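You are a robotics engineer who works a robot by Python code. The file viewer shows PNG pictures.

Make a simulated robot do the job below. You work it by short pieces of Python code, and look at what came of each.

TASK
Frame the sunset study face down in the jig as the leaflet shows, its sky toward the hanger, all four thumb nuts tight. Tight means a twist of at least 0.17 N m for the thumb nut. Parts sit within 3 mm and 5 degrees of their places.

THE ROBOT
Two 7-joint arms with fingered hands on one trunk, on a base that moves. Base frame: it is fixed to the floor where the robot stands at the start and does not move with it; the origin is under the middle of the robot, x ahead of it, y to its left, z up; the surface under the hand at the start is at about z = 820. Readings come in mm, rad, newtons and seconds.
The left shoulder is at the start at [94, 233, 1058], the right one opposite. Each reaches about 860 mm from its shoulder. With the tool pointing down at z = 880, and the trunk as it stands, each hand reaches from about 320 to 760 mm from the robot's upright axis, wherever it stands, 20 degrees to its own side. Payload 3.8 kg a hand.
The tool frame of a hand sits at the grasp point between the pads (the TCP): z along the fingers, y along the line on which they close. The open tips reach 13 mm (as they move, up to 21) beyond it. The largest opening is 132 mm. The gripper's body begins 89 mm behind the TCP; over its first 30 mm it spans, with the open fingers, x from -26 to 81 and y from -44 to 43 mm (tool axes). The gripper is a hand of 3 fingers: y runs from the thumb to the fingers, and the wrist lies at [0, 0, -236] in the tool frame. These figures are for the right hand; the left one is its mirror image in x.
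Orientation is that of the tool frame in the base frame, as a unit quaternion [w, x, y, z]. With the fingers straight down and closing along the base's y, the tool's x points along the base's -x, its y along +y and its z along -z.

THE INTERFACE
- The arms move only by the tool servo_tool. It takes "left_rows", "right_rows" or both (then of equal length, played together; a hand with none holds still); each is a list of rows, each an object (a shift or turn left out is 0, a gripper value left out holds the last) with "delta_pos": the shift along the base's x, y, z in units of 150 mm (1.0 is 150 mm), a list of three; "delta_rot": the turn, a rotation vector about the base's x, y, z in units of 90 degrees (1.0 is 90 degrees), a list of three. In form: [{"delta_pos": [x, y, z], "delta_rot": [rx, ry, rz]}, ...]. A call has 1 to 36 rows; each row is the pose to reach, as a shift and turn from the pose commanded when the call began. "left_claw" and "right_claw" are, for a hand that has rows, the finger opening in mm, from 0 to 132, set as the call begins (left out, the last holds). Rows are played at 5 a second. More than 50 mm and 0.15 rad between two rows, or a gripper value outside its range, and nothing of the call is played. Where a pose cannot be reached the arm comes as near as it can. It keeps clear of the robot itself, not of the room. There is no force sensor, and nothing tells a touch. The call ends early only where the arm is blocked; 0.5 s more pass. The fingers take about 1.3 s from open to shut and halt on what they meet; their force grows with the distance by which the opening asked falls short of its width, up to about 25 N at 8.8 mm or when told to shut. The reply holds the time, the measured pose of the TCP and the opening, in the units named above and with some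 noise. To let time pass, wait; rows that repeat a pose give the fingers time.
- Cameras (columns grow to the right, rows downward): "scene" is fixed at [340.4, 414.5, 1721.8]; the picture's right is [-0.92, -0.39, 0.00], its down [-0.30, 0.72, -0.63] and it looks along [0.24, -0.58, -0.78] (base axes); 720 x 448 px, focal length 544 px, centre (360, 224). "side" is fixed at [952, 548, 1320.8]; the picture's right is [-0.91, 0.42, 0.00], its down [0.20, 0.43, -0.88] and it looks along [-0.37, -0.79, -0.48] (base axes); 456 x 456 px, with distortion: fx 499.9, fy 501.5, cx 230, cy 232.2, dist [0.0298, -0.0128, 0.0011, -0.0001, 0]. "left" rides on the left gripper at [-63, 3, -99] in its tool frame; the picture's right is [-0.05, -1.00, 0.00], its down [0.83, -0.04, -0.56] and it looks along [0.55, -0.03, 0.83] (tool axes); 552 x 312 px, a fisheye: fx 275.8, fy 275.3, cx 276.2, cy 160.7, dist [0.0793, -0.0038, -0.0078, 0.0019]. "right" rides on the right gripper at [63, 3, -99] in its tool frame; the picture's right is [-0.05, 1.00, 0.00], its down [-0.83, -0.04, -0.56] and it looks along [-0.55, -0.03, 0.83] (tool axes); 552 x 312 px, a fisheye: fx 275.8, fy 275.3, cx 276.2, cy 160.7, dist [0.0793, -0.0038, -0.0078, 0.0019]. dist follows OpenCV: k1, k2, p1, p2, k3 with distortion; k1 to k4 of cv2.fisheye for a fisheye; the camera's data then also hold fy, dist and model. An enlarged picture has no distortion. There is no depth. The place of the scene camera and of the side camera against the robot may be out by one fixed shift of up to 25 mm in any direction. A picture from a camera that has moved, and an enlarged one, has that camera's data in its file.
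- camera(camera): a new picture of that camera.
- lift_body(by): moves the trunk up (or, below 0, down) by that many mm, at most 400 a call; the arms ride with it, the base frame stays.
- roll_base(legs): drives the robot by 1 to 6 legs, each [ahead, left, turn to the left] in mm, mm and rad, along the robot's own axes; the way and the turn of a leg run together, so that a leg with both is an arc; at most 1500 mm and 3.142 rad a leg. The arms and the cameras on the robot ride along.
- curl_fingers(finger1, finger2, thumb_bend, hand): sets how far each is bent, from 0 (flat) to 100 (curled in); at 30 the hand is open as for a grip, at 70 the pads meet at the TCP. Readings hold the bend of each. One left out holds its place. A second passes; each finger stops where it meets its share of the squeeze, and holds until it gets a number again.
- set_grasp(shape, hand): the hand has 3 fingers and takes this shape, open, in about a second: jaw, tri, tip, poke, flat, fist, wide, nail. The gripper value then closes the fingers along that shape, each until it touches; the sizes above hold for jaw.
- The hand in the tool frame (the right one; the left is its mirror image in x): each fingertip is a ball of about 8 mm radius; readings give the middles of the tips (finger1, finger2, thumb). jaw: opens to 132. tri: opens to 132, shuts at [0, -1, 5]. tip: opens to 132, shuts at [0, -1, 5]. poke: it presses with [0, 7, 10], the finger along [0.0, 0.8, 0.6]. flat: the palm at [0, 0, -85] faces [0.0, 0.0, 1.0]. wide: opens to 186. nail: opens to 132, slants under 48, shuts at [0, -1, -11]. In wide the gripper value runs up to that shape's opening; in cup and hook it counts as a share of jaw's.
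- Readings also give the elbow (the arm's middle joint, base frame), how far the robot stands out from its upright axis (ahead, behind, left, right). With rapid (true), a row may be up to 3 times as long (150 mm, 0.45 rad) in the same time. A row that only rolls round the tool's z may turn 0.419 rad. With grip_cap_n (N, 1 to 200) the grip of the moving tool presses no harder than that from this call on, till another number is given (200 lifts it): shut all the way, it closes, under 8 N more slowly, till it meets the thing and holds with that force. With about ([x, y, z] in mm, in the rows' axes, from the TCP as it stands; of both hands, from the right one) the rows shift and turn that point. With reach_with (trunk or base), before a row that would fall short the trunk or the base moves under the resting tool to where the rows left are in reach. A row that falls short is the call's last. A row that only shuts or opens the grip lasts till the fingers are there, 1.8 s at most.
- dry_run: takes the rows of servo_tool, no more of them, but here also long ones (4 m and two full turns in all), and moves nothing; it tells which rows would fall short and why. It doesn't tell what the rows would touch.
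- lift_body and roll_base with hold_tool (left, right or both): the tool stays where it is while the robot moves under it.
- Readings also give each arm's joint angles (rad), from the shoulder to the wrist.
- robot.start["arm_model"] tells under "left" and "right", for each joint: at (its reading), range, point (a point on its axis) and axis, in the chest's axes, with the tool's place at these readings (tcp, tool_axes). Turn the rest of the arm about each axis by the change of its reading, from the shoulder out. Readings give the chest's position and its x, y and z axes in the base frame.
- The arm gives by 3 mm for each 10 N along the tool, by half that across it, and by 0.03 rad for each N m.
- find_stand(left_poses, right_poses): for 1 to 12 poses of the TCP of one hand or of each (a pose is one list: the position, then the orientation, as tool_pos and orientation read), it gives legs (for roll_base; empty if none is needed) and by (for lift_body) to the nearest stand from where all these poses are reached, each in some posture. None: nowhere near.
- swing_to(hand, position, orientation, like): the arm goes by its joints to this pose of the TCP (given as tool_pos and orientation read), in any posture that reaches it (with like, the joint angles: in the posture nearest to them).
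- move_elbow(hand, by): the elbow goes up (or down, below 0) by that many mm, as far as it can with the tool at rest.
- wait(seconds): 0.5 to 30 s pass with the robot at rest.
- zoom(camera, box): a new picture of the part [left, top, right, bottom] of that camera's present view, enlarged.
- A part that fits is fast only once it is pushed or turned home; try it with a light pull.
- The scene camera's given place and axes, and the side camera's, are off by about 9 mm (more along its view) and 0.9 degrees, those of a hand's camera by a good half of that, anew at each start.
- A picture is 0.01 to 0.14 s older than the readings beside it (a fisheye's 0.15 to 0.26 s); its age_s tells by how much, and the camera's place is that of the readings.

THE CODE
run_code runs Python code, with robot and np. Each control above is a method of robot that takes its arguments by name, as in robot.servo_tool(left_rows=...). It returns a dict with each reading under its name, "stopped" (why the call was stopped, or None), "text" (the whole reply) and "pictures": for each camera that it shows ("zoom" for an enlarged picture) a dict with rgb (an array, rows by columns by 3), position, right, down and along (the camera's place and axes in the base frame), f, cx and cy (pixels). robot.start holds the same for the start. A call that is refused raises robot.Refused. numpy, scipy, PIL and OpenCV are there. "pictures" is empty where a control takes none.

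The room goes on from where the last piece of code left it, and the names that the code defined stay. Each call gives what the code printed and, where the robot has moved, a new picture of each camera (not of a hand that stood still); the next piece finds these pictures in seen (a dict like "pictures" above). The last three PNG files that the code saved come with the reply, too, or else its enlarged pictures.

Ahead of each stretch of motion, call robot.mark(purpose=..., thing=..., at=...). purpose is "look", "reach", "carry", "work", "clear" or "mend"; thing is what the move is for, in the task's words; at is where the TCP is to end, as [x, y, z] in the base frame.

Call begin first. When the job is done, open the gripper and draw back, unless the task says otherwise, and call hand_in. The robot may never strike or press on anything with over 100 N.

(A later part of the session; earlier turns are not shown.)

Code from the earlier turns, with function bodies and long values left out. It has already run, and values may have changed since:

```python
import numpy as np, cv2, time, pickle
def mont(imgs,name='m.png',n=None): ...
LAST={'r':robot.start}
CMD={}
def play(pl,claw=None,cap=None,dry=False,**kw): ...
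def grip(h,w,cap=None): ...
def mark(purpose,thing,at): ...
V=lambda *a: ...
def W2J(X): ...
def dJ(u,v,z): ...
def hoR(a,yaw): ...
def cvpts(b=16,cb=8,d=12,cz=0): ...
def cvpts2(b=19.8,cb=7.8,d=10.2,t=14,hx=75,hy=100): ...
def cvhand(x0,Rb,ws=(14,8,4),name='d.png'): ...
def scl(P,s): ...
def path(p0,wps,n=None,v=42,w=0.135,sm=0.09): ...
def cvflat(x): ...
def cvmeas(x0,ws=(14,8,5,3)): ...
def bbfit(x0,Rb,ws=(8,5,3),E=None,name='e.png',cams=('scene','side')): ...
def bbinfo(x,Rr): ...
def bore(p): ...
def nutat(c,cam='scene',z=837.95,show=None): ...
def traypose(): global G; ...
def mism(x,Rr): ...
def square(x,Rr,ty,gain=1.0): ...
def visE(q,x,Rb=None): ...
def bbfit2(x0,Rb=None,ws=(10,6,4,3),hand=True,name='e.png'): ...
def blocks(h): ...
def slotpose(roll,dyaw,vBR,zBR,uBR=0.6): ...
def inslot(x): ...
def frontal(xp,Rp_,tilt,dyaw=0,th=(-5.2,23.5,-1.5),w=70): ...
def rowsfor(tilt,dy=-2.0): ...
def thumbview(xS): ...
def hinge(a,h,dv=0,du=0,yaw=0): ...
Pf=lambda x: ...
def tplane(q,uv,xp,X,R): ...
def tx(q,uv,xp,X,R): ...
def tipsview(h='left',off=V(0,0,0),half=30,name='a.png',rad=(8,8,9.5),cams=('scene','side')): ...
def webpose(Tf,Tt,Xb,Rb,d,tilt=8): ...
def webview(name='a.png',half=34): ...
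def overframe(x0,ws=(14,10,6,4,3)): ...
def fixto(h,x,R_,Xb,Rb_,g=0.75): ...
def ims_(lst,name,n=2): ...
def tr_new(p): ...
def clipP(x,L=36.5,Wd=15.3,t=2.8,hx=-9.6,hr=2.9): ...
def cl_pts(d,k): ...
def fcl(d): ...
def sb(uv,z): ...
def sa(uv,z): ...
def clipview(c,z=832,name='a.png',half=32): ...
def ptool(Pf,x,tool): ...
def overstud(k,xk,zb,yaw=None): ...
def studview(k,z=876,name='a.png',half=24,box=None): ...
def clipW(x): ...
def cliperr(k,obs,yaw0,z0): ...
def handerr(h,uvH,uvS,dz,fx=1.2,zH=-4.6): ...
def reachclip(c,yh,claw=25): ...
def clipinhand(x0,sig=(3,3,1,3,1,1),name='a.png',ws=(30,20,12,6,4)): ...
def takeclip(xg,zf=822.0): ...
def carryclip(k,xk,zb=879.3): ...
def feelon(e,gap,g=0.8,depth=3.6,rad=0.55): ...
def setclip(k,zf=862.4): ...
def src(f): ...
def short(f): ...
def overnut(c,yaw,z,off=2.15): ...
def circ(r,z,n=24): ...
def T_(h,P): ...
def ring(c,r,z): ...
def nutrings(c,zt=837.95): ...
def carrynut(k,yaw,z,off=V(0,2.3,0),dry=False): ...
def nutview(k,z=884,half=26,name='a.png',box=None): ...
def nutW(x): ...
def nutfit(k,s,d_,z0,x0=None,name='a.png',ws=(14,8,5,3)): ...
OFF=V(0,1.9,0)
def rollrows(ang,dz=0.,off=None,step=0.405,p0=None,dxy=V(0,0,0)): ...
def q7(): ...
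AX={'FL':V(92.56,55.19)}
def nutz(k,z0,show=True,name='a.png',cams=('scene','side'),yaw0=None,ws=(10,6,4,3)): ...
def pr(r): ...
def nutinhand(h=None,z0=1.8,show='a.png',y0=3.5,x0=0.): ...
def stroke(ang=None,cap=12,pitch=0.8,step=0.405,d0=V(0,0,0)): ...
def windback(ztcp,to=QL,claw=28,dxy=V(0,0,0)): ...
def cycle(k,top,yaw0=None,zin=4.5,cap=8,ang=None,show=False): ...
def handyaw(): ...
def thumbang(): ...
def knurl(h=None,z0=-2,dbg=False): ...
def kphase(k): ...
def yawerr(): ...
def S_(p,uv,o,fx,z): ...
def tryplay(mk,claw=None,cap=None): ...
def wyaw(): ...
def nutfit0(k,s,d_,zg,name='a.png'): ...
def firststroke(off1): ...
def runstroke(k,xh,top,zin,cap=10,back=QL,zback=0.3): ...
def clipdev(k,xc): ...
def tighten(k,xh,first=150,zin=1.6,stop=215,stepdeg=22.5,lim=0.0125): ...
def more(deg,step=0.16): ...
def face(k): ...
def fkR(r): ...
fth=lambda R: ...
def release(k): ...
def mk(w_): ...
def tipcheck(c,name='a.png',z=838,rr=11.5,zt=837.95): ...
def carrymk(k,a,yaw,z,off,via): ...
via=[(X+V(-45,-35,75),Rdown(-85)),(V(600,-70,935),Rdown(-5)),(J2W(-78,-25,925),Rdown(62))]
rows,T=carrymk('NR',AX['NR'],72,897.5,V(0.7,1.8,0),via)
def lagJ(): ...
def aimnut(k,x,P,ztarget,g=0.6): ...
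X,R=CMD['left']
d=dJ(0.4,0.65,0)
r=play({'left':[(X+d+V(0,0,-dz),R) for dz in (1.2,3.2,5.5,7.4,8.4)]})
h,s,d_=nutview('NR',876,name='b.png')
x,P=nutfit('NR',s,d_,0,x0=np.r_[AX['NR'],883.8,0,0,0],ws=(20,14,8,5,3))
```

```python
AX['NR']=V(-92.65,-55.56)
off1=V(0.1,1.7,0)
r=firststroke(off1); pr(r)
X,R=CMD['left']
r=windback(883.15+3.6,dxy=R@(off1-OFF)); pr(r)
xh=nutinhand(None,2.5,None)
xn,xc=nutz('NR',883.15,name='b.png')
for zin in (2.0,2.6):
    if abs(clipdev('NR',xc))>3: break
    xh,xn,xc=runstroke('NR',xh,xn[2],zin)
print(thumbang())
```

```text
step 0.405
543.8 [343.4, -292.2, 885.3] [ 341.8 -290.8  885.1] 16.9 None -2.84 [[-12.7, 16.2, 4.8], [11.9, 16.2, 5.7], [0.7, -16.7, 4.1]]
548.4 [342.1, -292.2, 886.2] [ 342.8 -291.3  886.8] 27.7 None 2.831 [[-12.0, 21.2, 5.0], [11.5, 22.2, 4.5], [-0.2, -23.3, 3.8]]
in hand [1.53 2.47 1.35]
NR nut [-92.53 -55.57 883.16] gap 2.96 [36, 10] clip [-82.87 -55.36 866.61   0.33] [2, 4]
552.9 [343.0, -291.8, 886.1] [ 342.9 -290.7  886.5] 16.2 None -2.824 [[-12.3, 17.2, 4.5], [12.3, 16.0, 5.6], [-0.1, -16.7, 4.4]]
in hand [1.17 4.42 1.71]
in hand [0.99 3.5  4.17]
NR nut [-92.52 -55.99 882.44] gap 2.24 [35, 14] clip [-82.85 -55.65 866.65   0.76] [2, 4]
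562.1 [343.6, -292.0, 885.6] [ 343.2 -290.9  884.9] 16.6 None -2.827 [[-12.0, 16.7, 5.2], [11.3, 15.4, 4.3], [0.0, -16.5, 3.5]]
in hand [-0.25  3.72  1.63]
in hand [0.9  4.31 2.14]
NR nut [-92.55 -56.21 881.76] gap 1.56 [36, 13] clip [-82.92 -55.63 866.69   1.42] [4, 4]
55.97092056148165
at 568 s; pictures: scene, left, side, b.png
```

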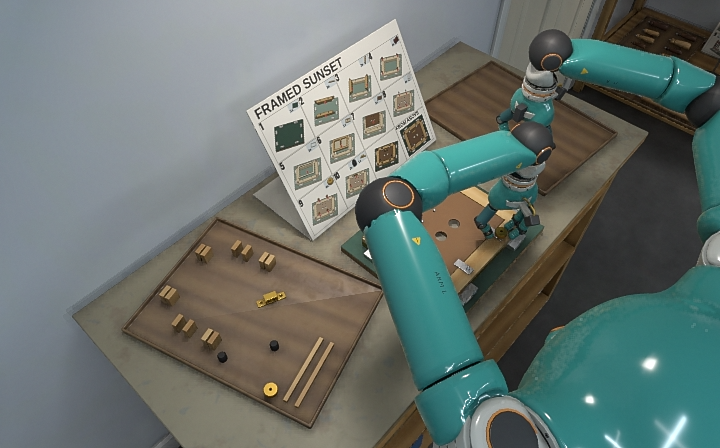

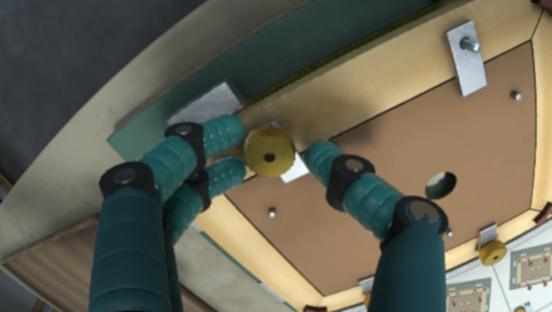

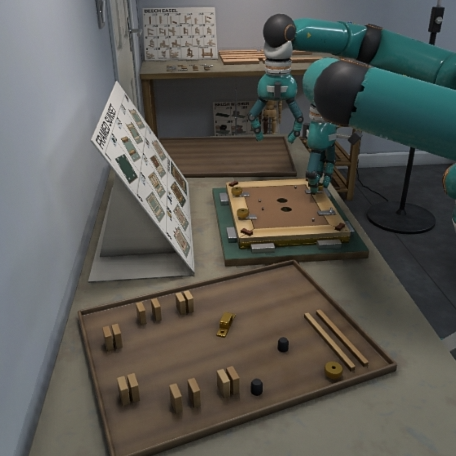

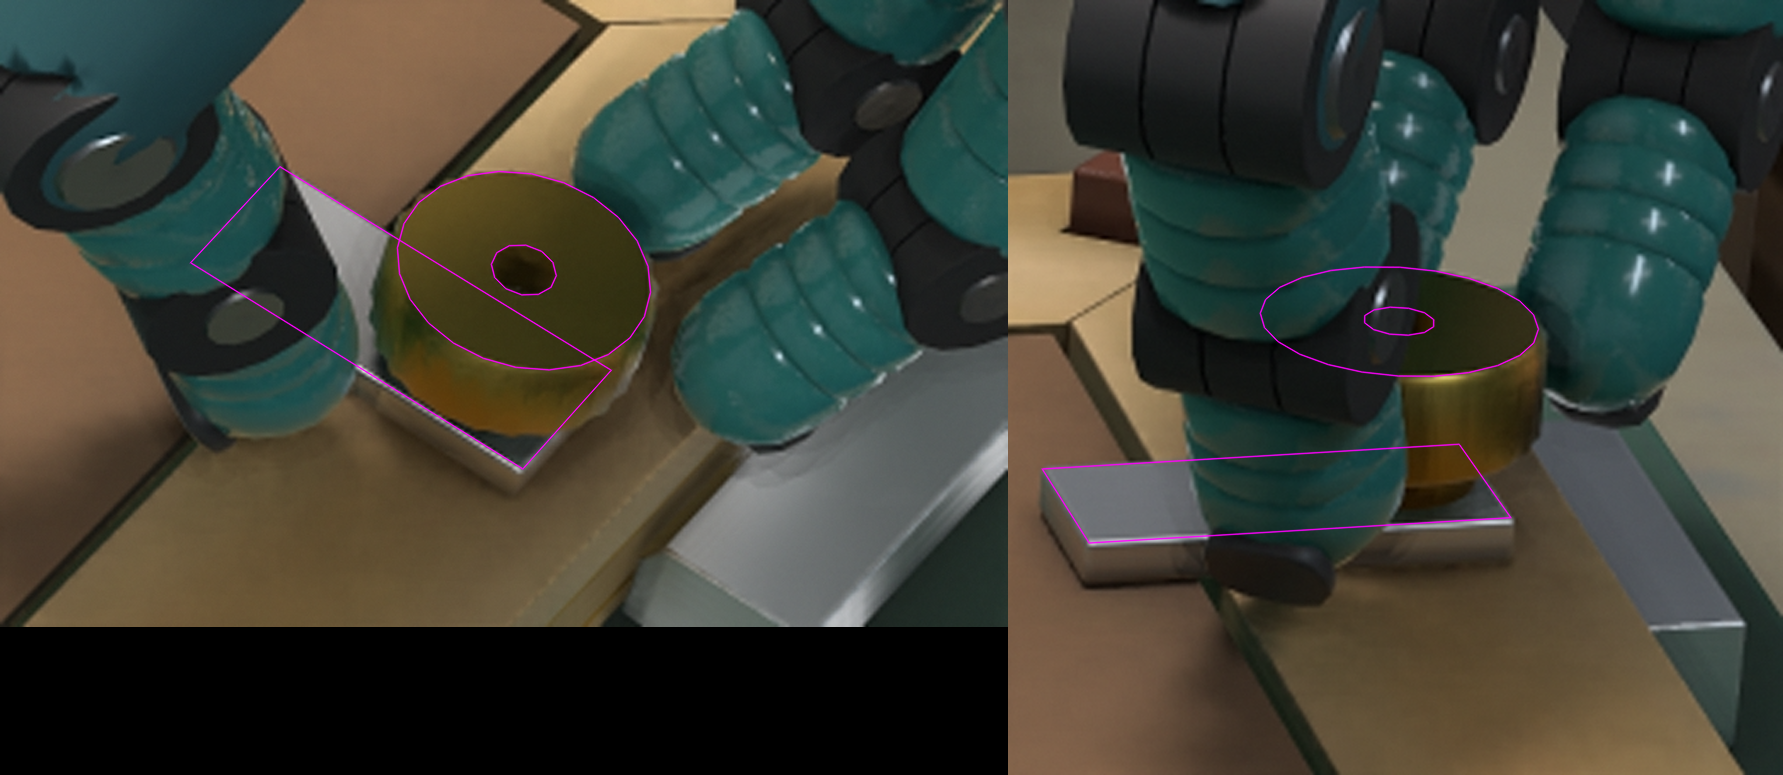

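```python
xh,xn,xc=runstroke('NR',xh,xn[2],3.0,zback=0.3)
print(thumbang())
```

```text
572.8 [341.9, -291.1, 886.0] [ 343.  -291.3  885.1] 17.0 None -2.826 [[-11.6, 15.9, 5.4], [12.1, 16.0, 5.7], [0.7, -16.8, 4.9]]
in hand [1.5  3.54 0.76]
in hand [1.04 2.74 3.12]
NR nut [-92.4  -55.87 881.01] gap 0.81 [35, 14] clip [-82.81 -55.59 866.6    0.33] [3, 4]
55.28337120732459
at 578 s; pictures: scene, side, b.png
```

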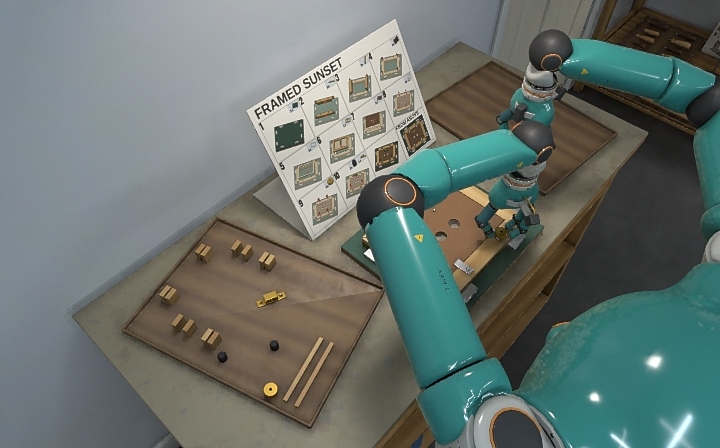

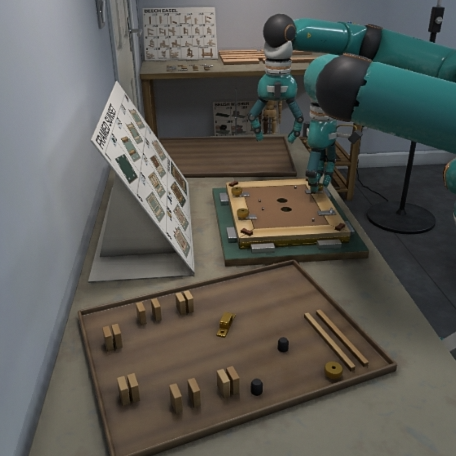

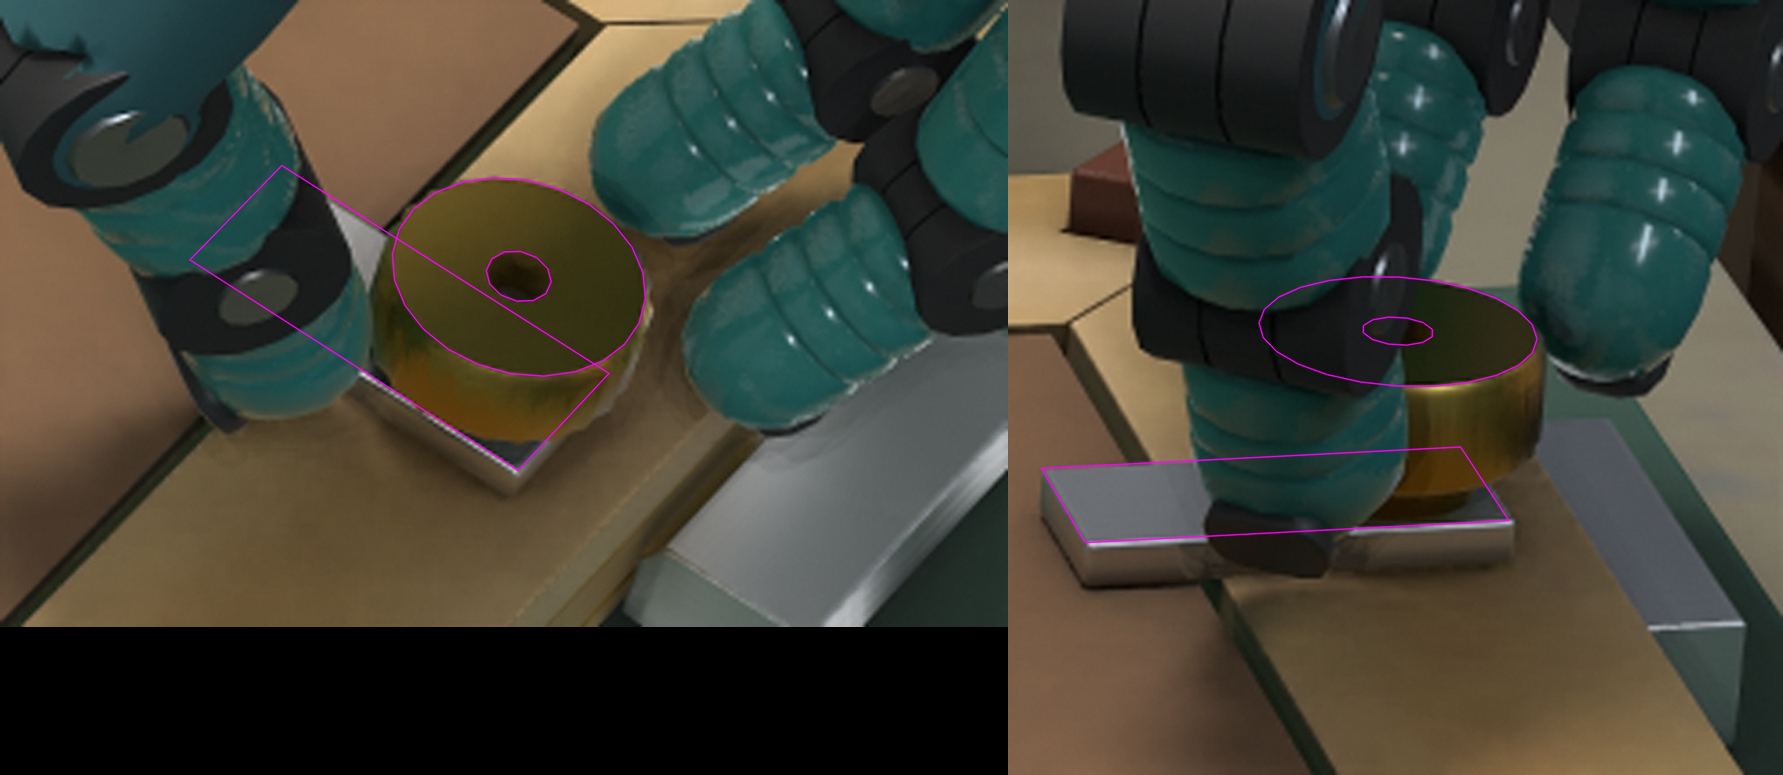

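```python
def lagdeg(): return round((fth(fkR(LAST['r']))-thumbang()+180)%360-180,2)
def finish(k,xh,first,zin=2.8):
    X,R=CMD['left']
    X=X+V(0,0,np.clip(0.75*(zin-xh[2]),-3,2.5))+R@V(0.6*(xh[0]-0.5),0.6*(xh[1]-3.7),0)
    rows=rollrows(np.radians(first),dz=-0.8,step=0.36,p0=(X,R))
    r=play({'left':[(X,R),(X,R)]+rows},{'left':0},cap=200); pr(r)
    kk=knurl(z0=1); print('thumb',round(thumbang()),'lag',lagdeg(),np.round(kk[0][:3],2),kphase(kk))
def more(deg,step=0.16):
    r=play({'left':rollrows(np.radians(deg),step=step,dz=-0.05)})
    kk=knurl(z0=1); print('thumb',round(thumbang()),'lag',lagdeg(),'q7',q7(),np.round(kk[0][:3],2),kphase(kk),r['left_grip_width'],r['stopped'])
    return kk
print(lagdeg())
finish('NR',xh,245)
xn,xc=nutz('NR',880.6,name='b.png')
```

```text
-0.06
581.6 [340.4, -293.7, 884.9] [ 341.4 -292.1  884.4] 14.9 None -1.428 [[-11.7, 15.2, 5.2], [11.5, 14.8, 3.9], [0.8, -15.6, 3.5]]
thumb 170 lag 0.28 [1.21 3.9  2.25] (np.float64(4.5), np.float64(1.8))
NR nut [-91.44 -56.08 881.08] gap 0.88 [30, 19] clip [-81.82 -56.15 866.48   0.25] [3, 4]
at 582 s; pictures: scene, left, side, b.png
```

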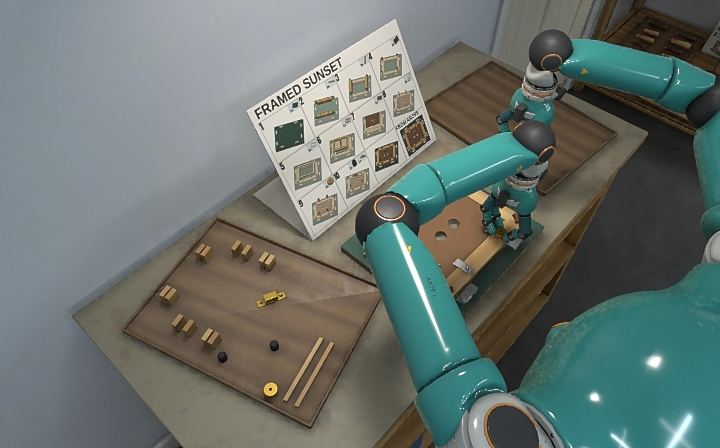

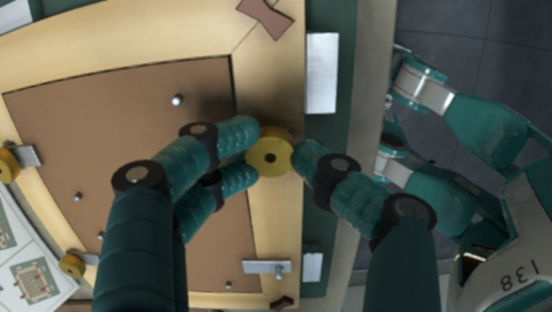

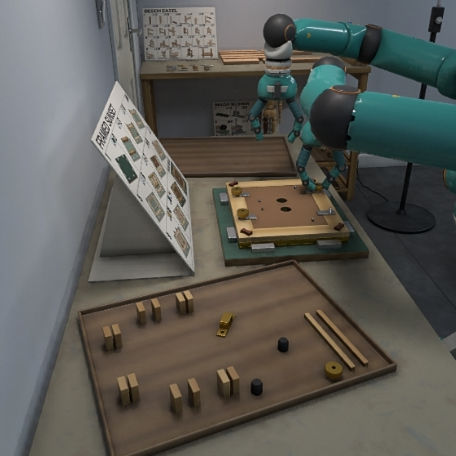

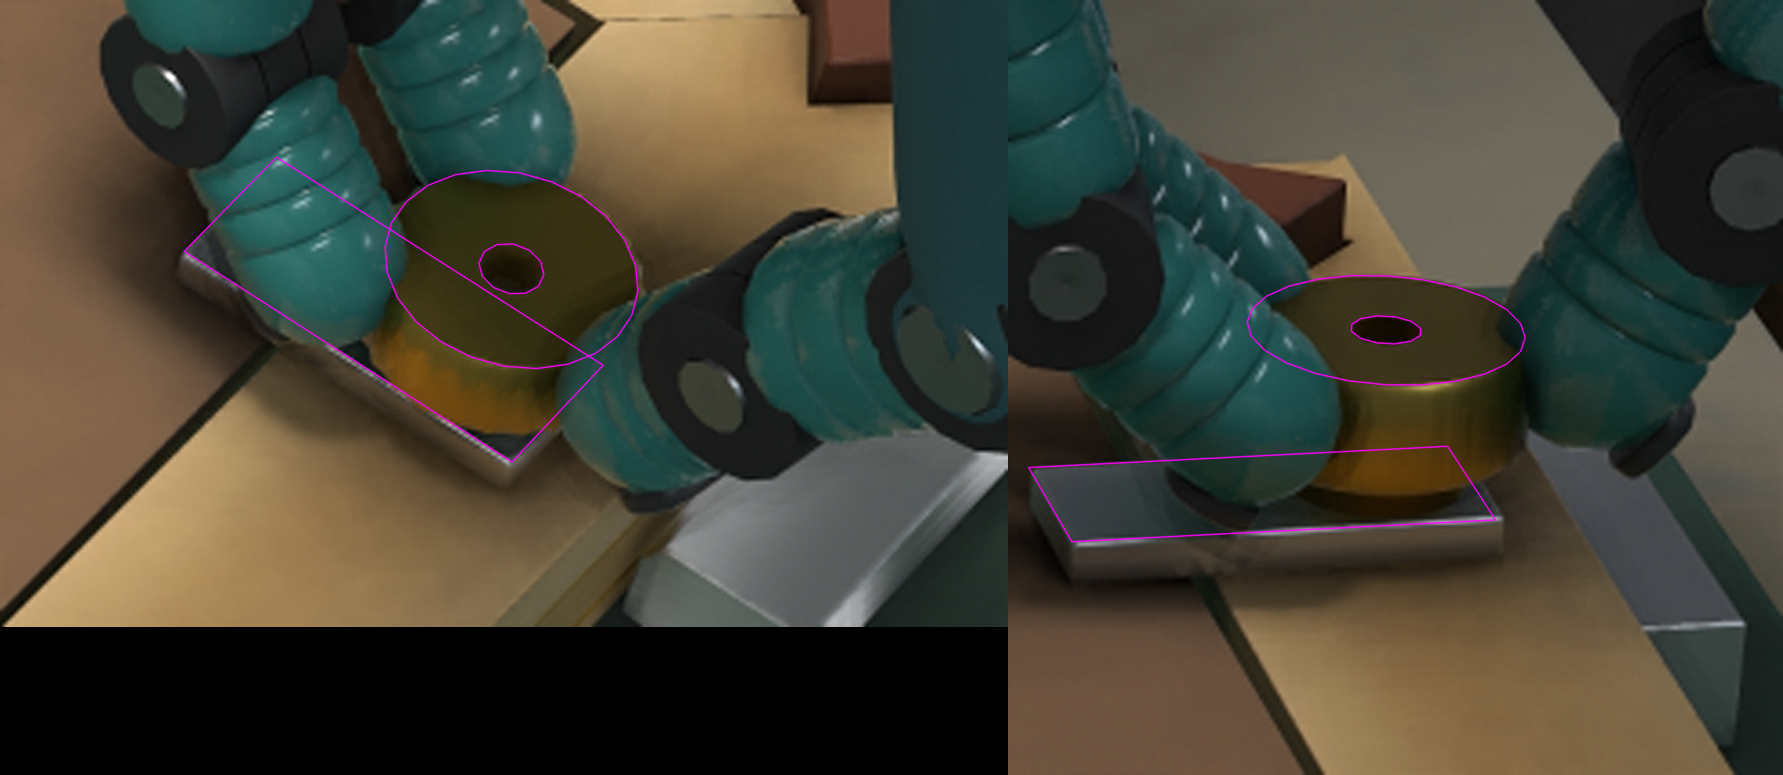

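```python
k0=knurl(z0=2)
k1=more(22.5)
mont([np.clip(k[1][:115]*2.2,0,255).astype(np.uint8) for k in (k0,k1)],'a.png',1)
xn,xc=nutz('NR',880.8,name='b.png')
```

```text
thumb 148 lag 0.15 q7 -1.82 [0.32 3.89 2.22] (np.float64(14.0), np.float64(1.91)) 14.5 None
NR nut [-91.76 -56.14 880.88] gap 0.68 [29, 23] clip [-82.18 -56.08 866.53   0.  ] [2, 4]
at 583 s; pictures: scene, left, side, a.png, b.png
```

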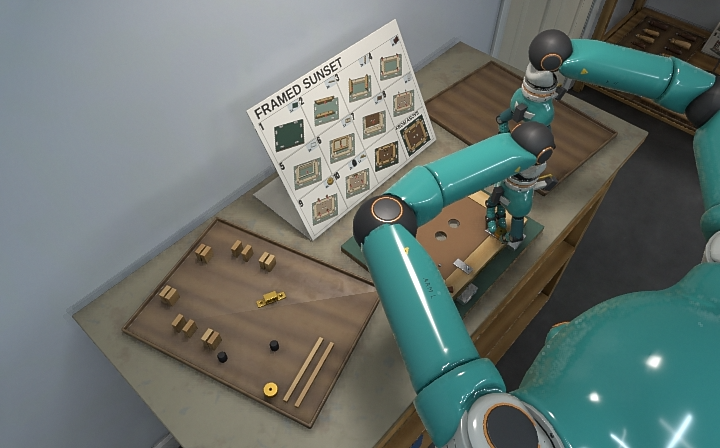

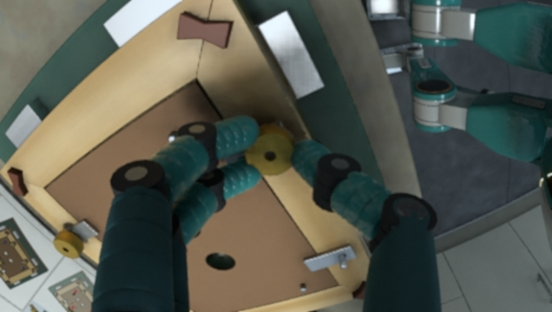

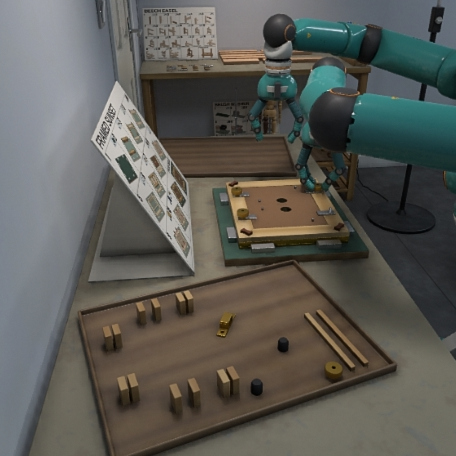

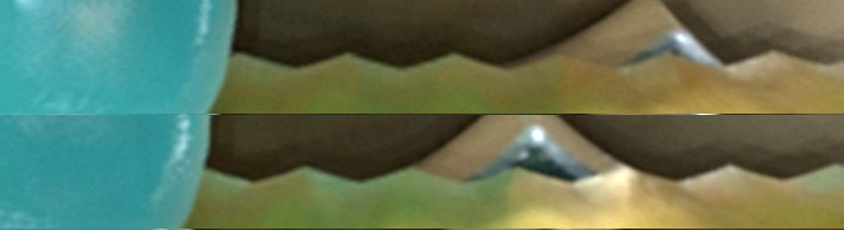

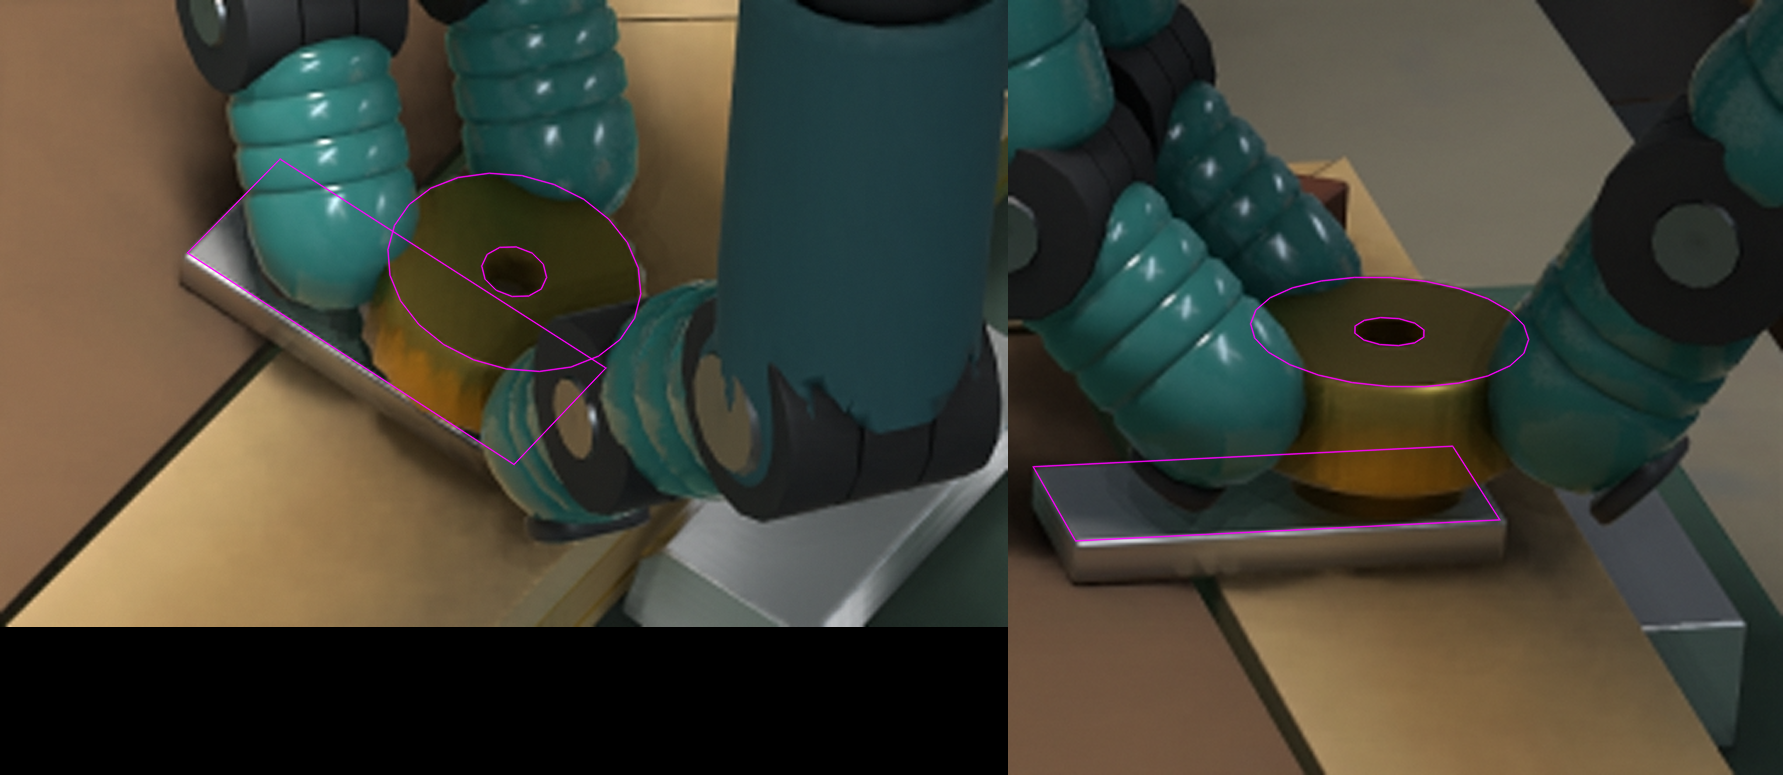

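```python
X,R=CMD['left']
rows=rollrows(-np.radians(75),step=0.36,dz=-0.9)
r=play({'left':[(X,R)]+rows},{'left':27}); pr(r)
xh=nutinhand(None,1,'a.png')
xn,xc=nutz('NR',880.8,name='b.png'); print(thumbang(),lagdeg())
```

```text
585.7 [341.3, -293.5, 883.3] [ 341.3 -293.8  883.4] 27.2 None -0.524 [[-11.9, 21.7, 4.4], [11.8, 22.2, 6.6], [0.2, -21.7, 5.0]]
in hand [0.51 2.73 1.98]
NR nut [-91.99 -56.28 880.55] gap 0.35 [35, 10] clip [-82.85 -55.69 866.25  -0.86] [3, 3]
222.78337120732454 -0.16
at 586 s; pictures: scene, left, side, a.png, b.png
```

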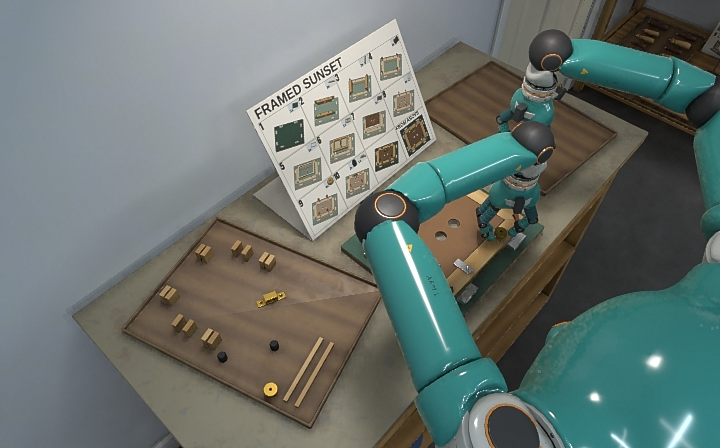

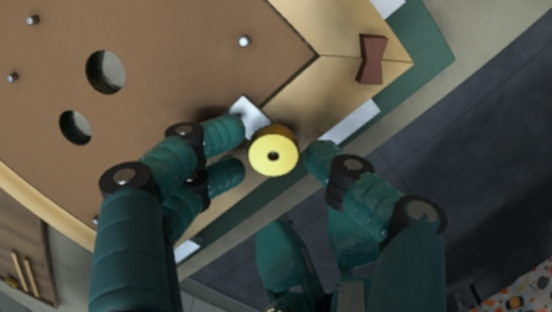

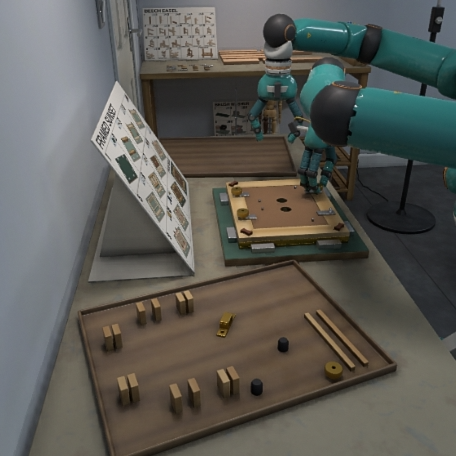

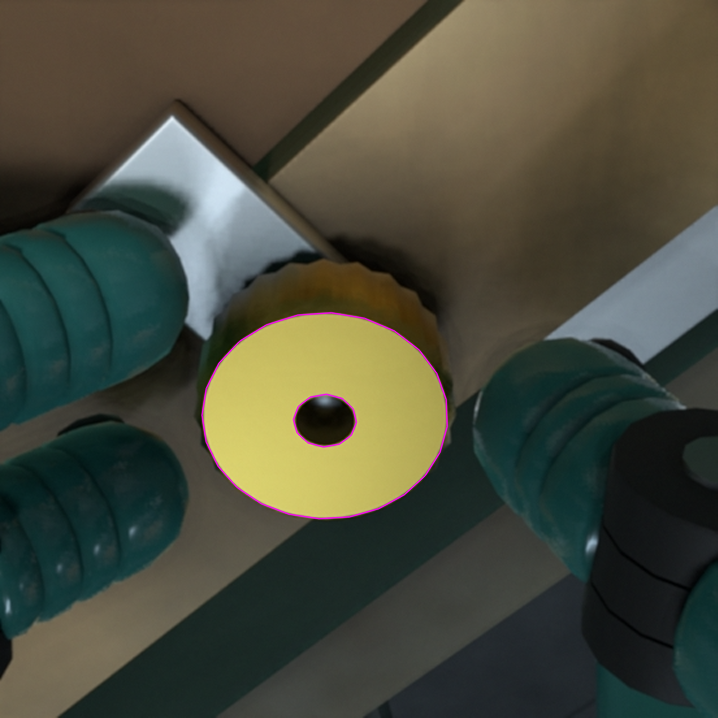

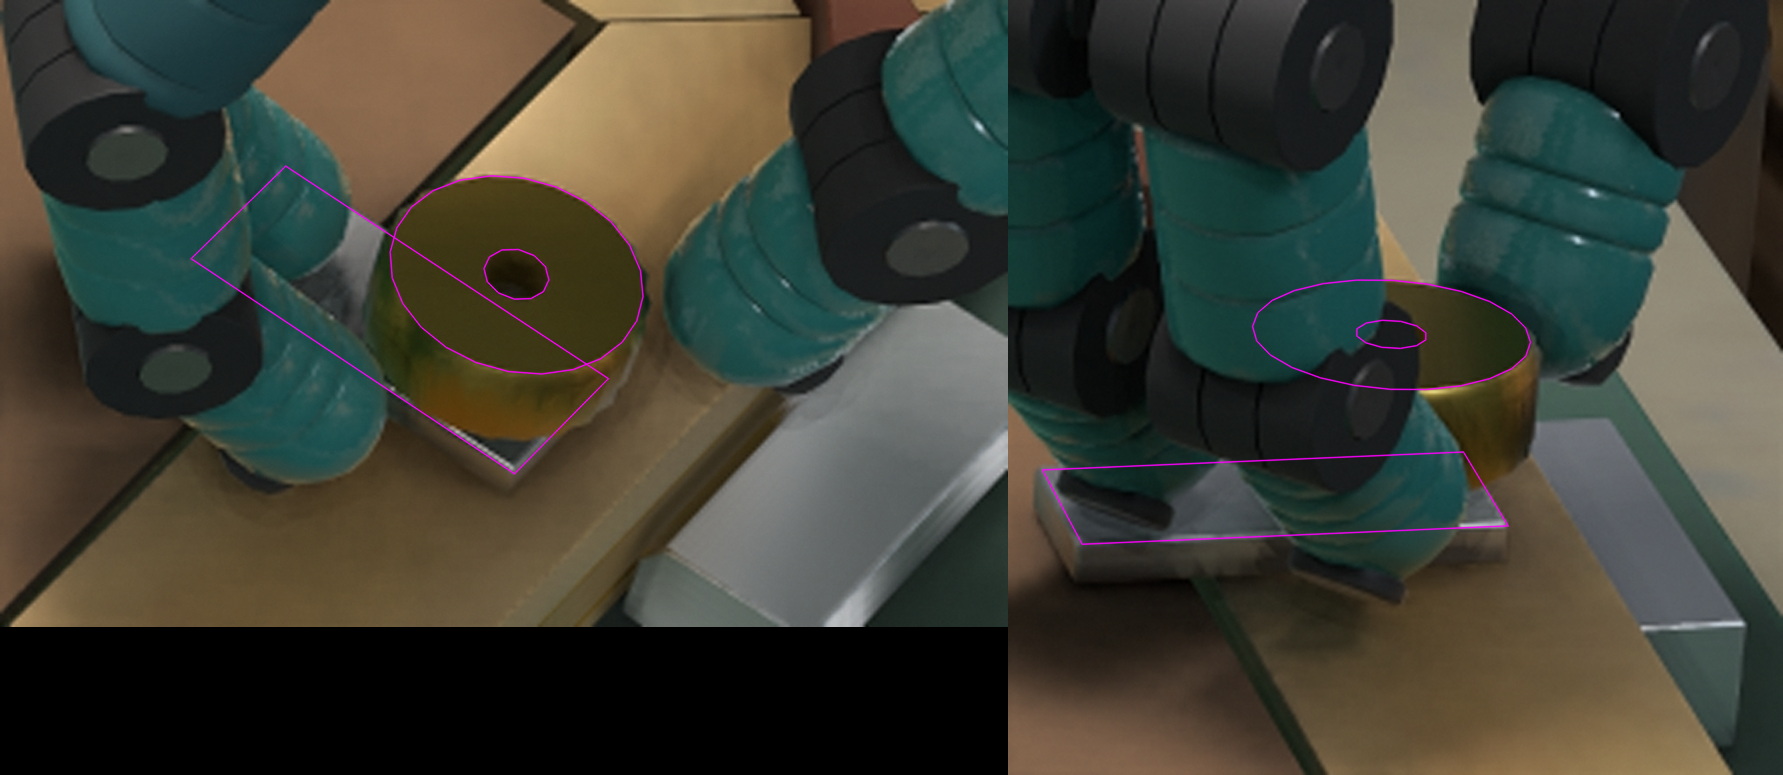

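```python
X,R=CMD['left']; X=X+V(0,0,-1.6)+R@V(0,-0.6,0)
r=play({'left':[(X,R),(X,R)]},{'left':0},cap=200); pr(r)
k0=knurl(z0=0.5); print(np.round(k0[0][:3],2),kphase(k0),lagdeg())
k1=more(22.5)
ks=[k0,k1]
if lagdeg()<0.7: ks.append(more(22.5))
mont([np.clip(k[1][:115]*2.2,0,255).astype(np.uint8) for k in ks],'a.png',1)
xn,xc=nutz('NR',880.8,name='b.png')
```

```text
586.6 [340.9, -294.3, 882.5] [ 340.8 -294.   881.8] 16.2 None -0.522 [[-11.4, 17.0, 5.0], [11.9, 15.1, 5.3], [0.0, -15.3, 4.3]]
[0.27 4.16 0.34] (np.float64(11.25), np.float64(1.99)) -0.15
thumb 200 lag 0.27 q7 -0.902 [-1.17  4.61 -0.55] (np.float64(7.75), np.float64(1.94)) 15.6 None
thumb 178 lag 0.55 q7 -1.29 [-1.84  4.24 -0.32] (np.float64(11.75), np.float64(1.92)) 15.2 None
NR nut [-91.27 -57.88 880.95] gap 0.75 [36, 20] clip [-82.09 -57.19 866.77  -0.25] [2, 3]
at 589 s; pictures: scene, left, side, a.png, b.png
```

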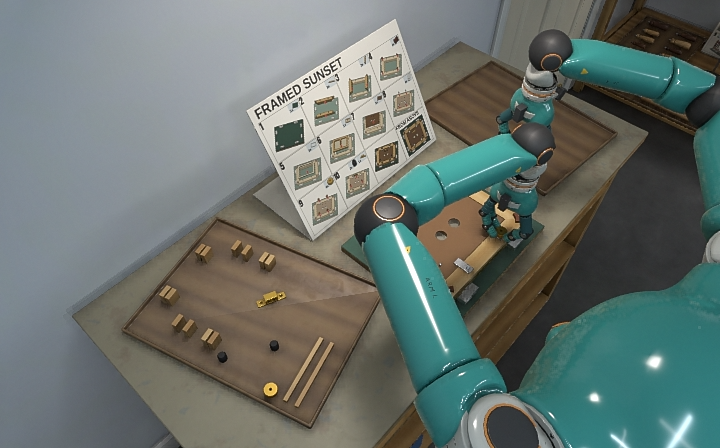

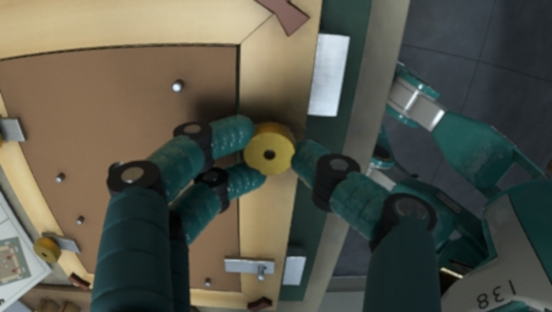

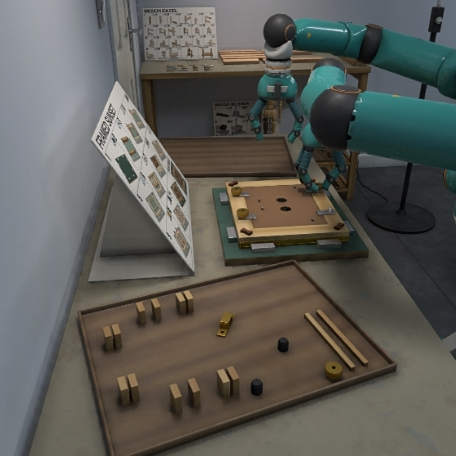

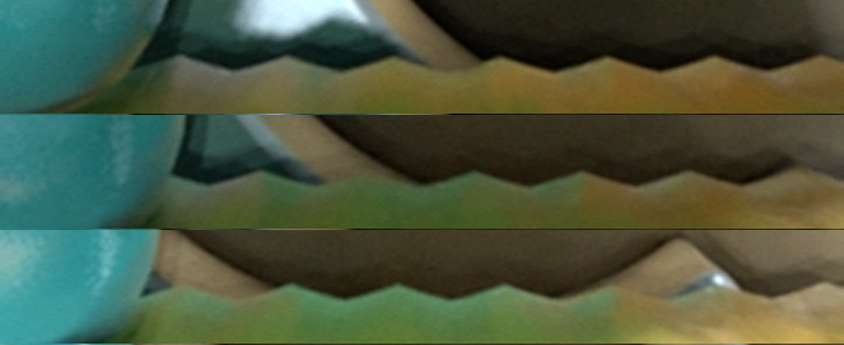

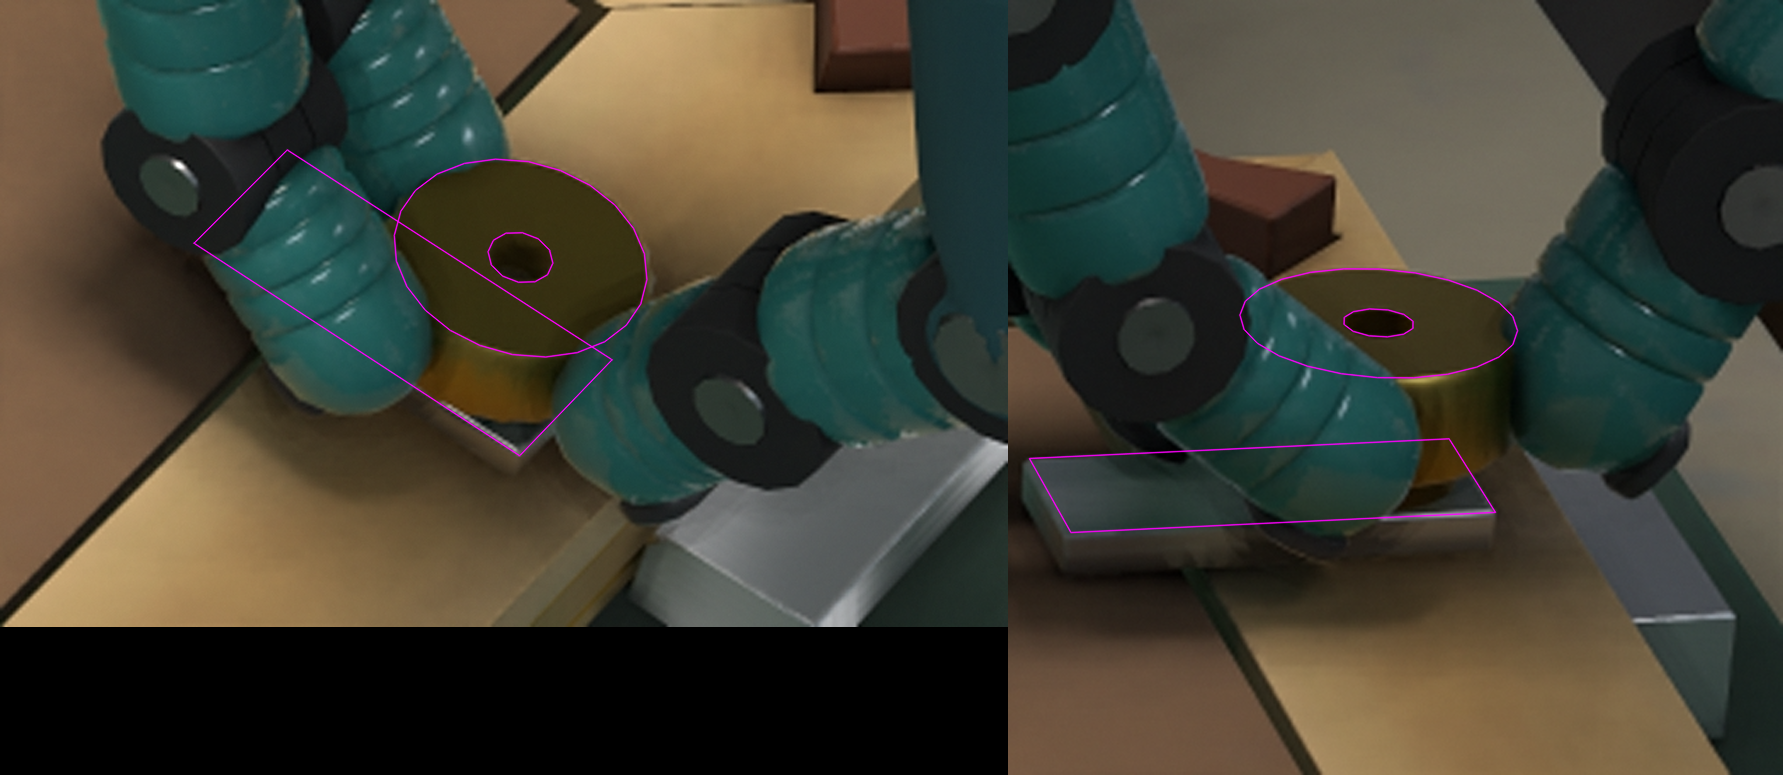

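```python
a=fth(fkR(LAST['r'])); qa=q7()
X,R=CMD['left']
r=grip('left',28,200); print('spring',round(a-fth(fkR(r)),2),qa-q7())
xh=nutinhand(None,1,None)
X1=X+V(0,0,2.2)+R@V(0.6*(xh[0]-0.5),0.6*(xh[1]-3.7),0)
rows=rollrows(-np.radians(322-thumbang()),step=0.38,p0=(X1,R))
Xe,Re=rows[-1]
r=play({'left':[(X1,R)]+rows+[(Xe+V(0,0,-2),Re),(Xe+V(0,0,-3.4),Re)]}); pr(r)
xh=nutinhand(None,-1,'a.png')
AX['NR']=V(-91.4,-57.6)
xn,xc=nutz('NR',880.6,name='b.png'); print(thumbang(),lagdeg())
```

```text
spring 0.42 0.010000000000000009
in hand [0.21 4.39 0.18]
592.8 [343.6, -296.2, 882.0] [ 343.8 -295.2  880.5] 29.0 None 1.199 [[-12.8, 21.6, 5.2], [11.8, 21.1, 5.3], [0.0, -22.6, 4.8]]
in hand [1.05 2.82 1.06]
NR nut [-91.63 -57.8  880.61] gap 0.41 [25, 26] clip [-82.15 -57.04 866.67  -0.37] [3, 3]
322.0 0.12
at 593 s; pictures: scene, left, side, a.png, b.png
```

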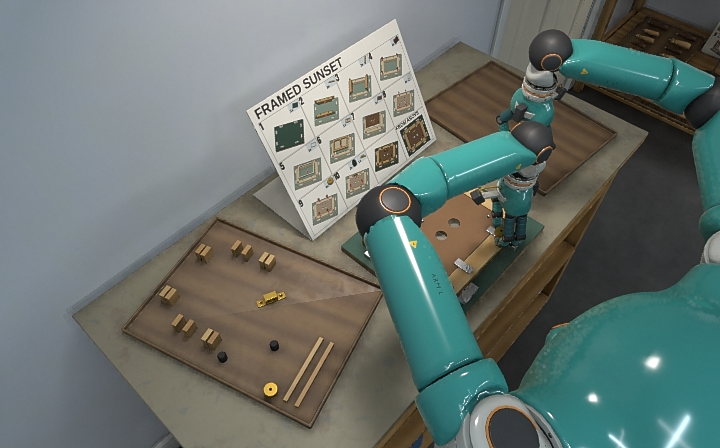

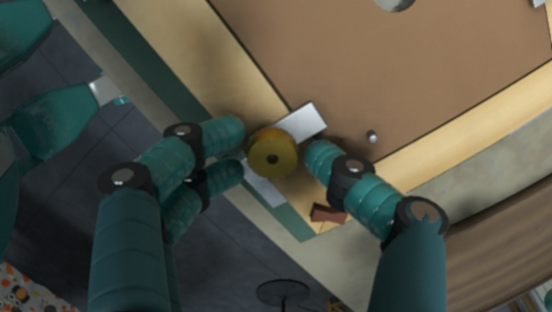

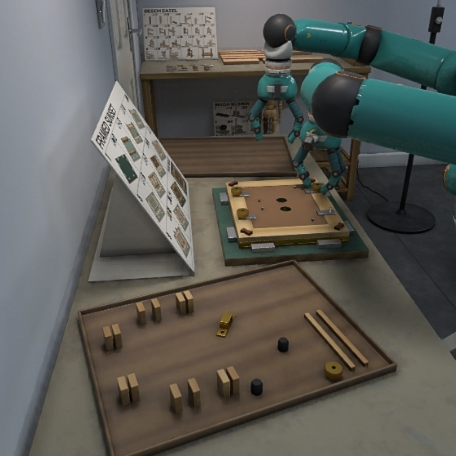

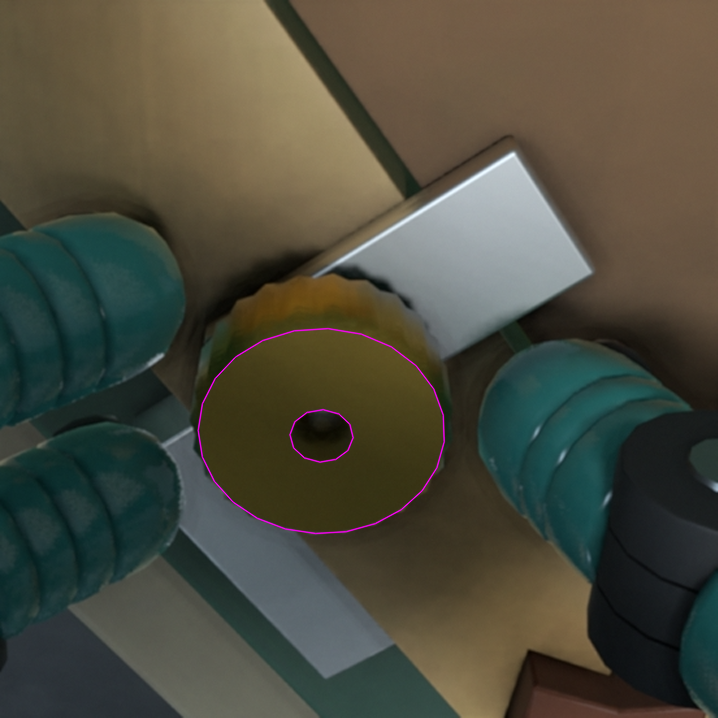

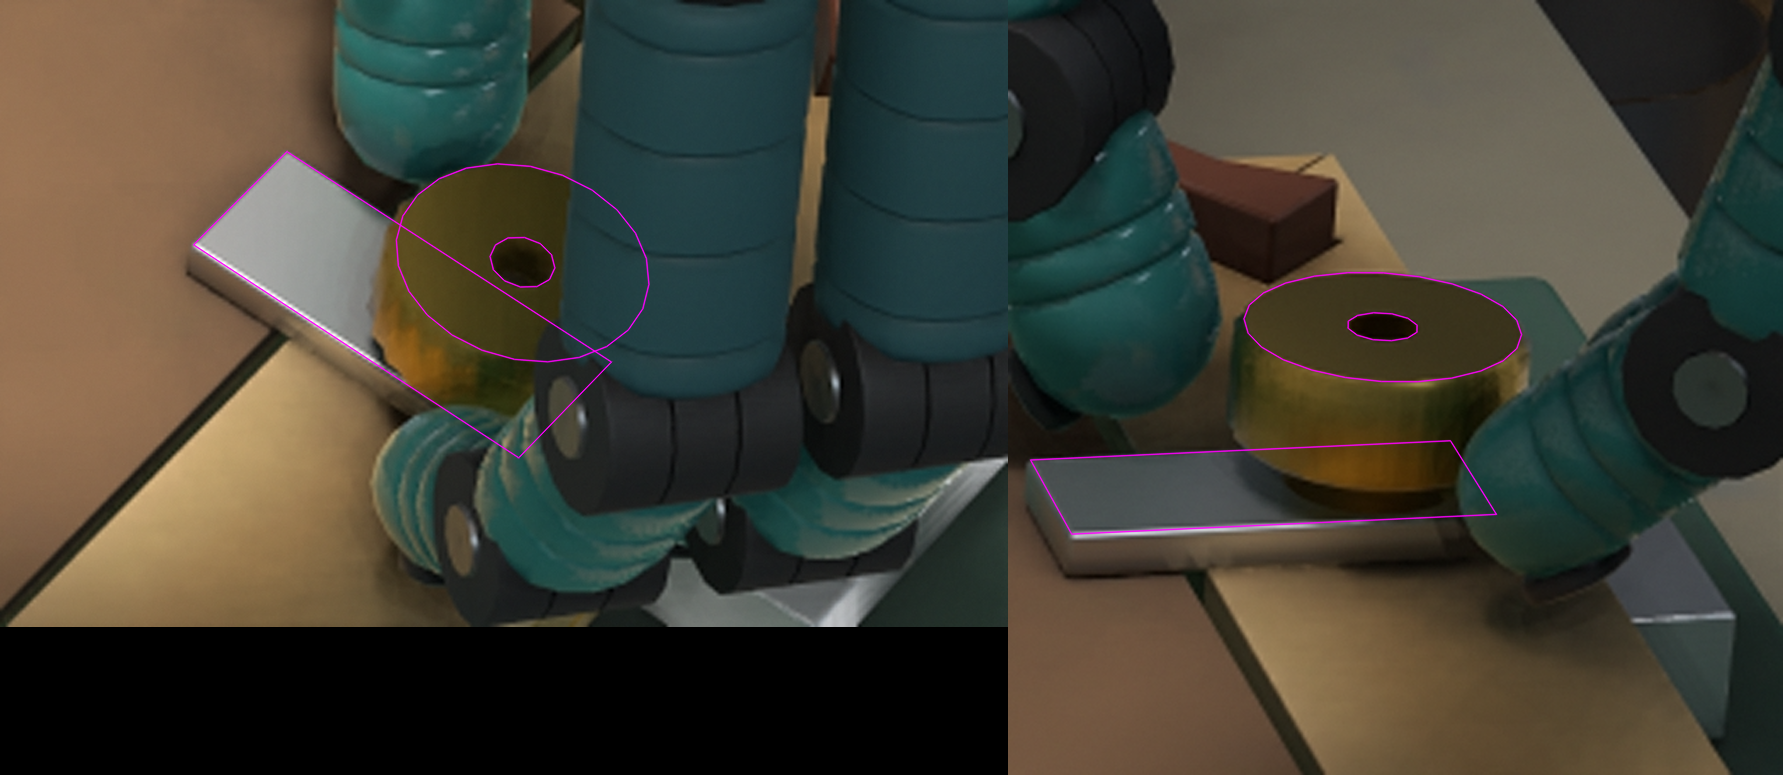

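```python
X,R=CMD['left']; X=X+V(0,0,-0.8)+R@V(0.2,-0.4,0)
mark('work','thumb nut',X)
r=play({'left':[(X,R),(X,R)]},{'left':0},cap=200); pr(r)
k0=knurl(z0=-0.5); print(np.round(k0[0][:3],2),kphase(k0),lagdeg())
k1=more(18,0.12)
ks=[k0,k1]
if lagdeg()<0.8: ks.append(more(7.5,0.08))
mont([np.clip(k[1][:115]*2.2,0,255).astype(np.uint8) for k in ks],'a.png',1)
xn,xc=nutz('NR',880.8,name='b.png')
```

```text
594.0 [343.3, -296.8, 880.1] [ 343.9 -295.6  879.7] 18.9 None 1.197 [[-12.1, 15.0, 3.2], [11.7, 15.2, 5.6], [-0.4, -17.1, 2.6]]
[ 0.87  2.64 -2.03] (np.float64(1.75), np.float64(1.75)) -0.08
thumb 304 lag 0.85 q7 0.894 [-0.11  3.59 -2.61] (np.float64(3.5), np.float64(1.85)) 17.5 None
NR nut [-91.12 -57.22 880.35] gap 0.15 [15, 23] clip [-81.42 -55.91 866.69   0.28] [3, 4]
at 595 s; pictures: scene, left, side, a.png, b.png
```

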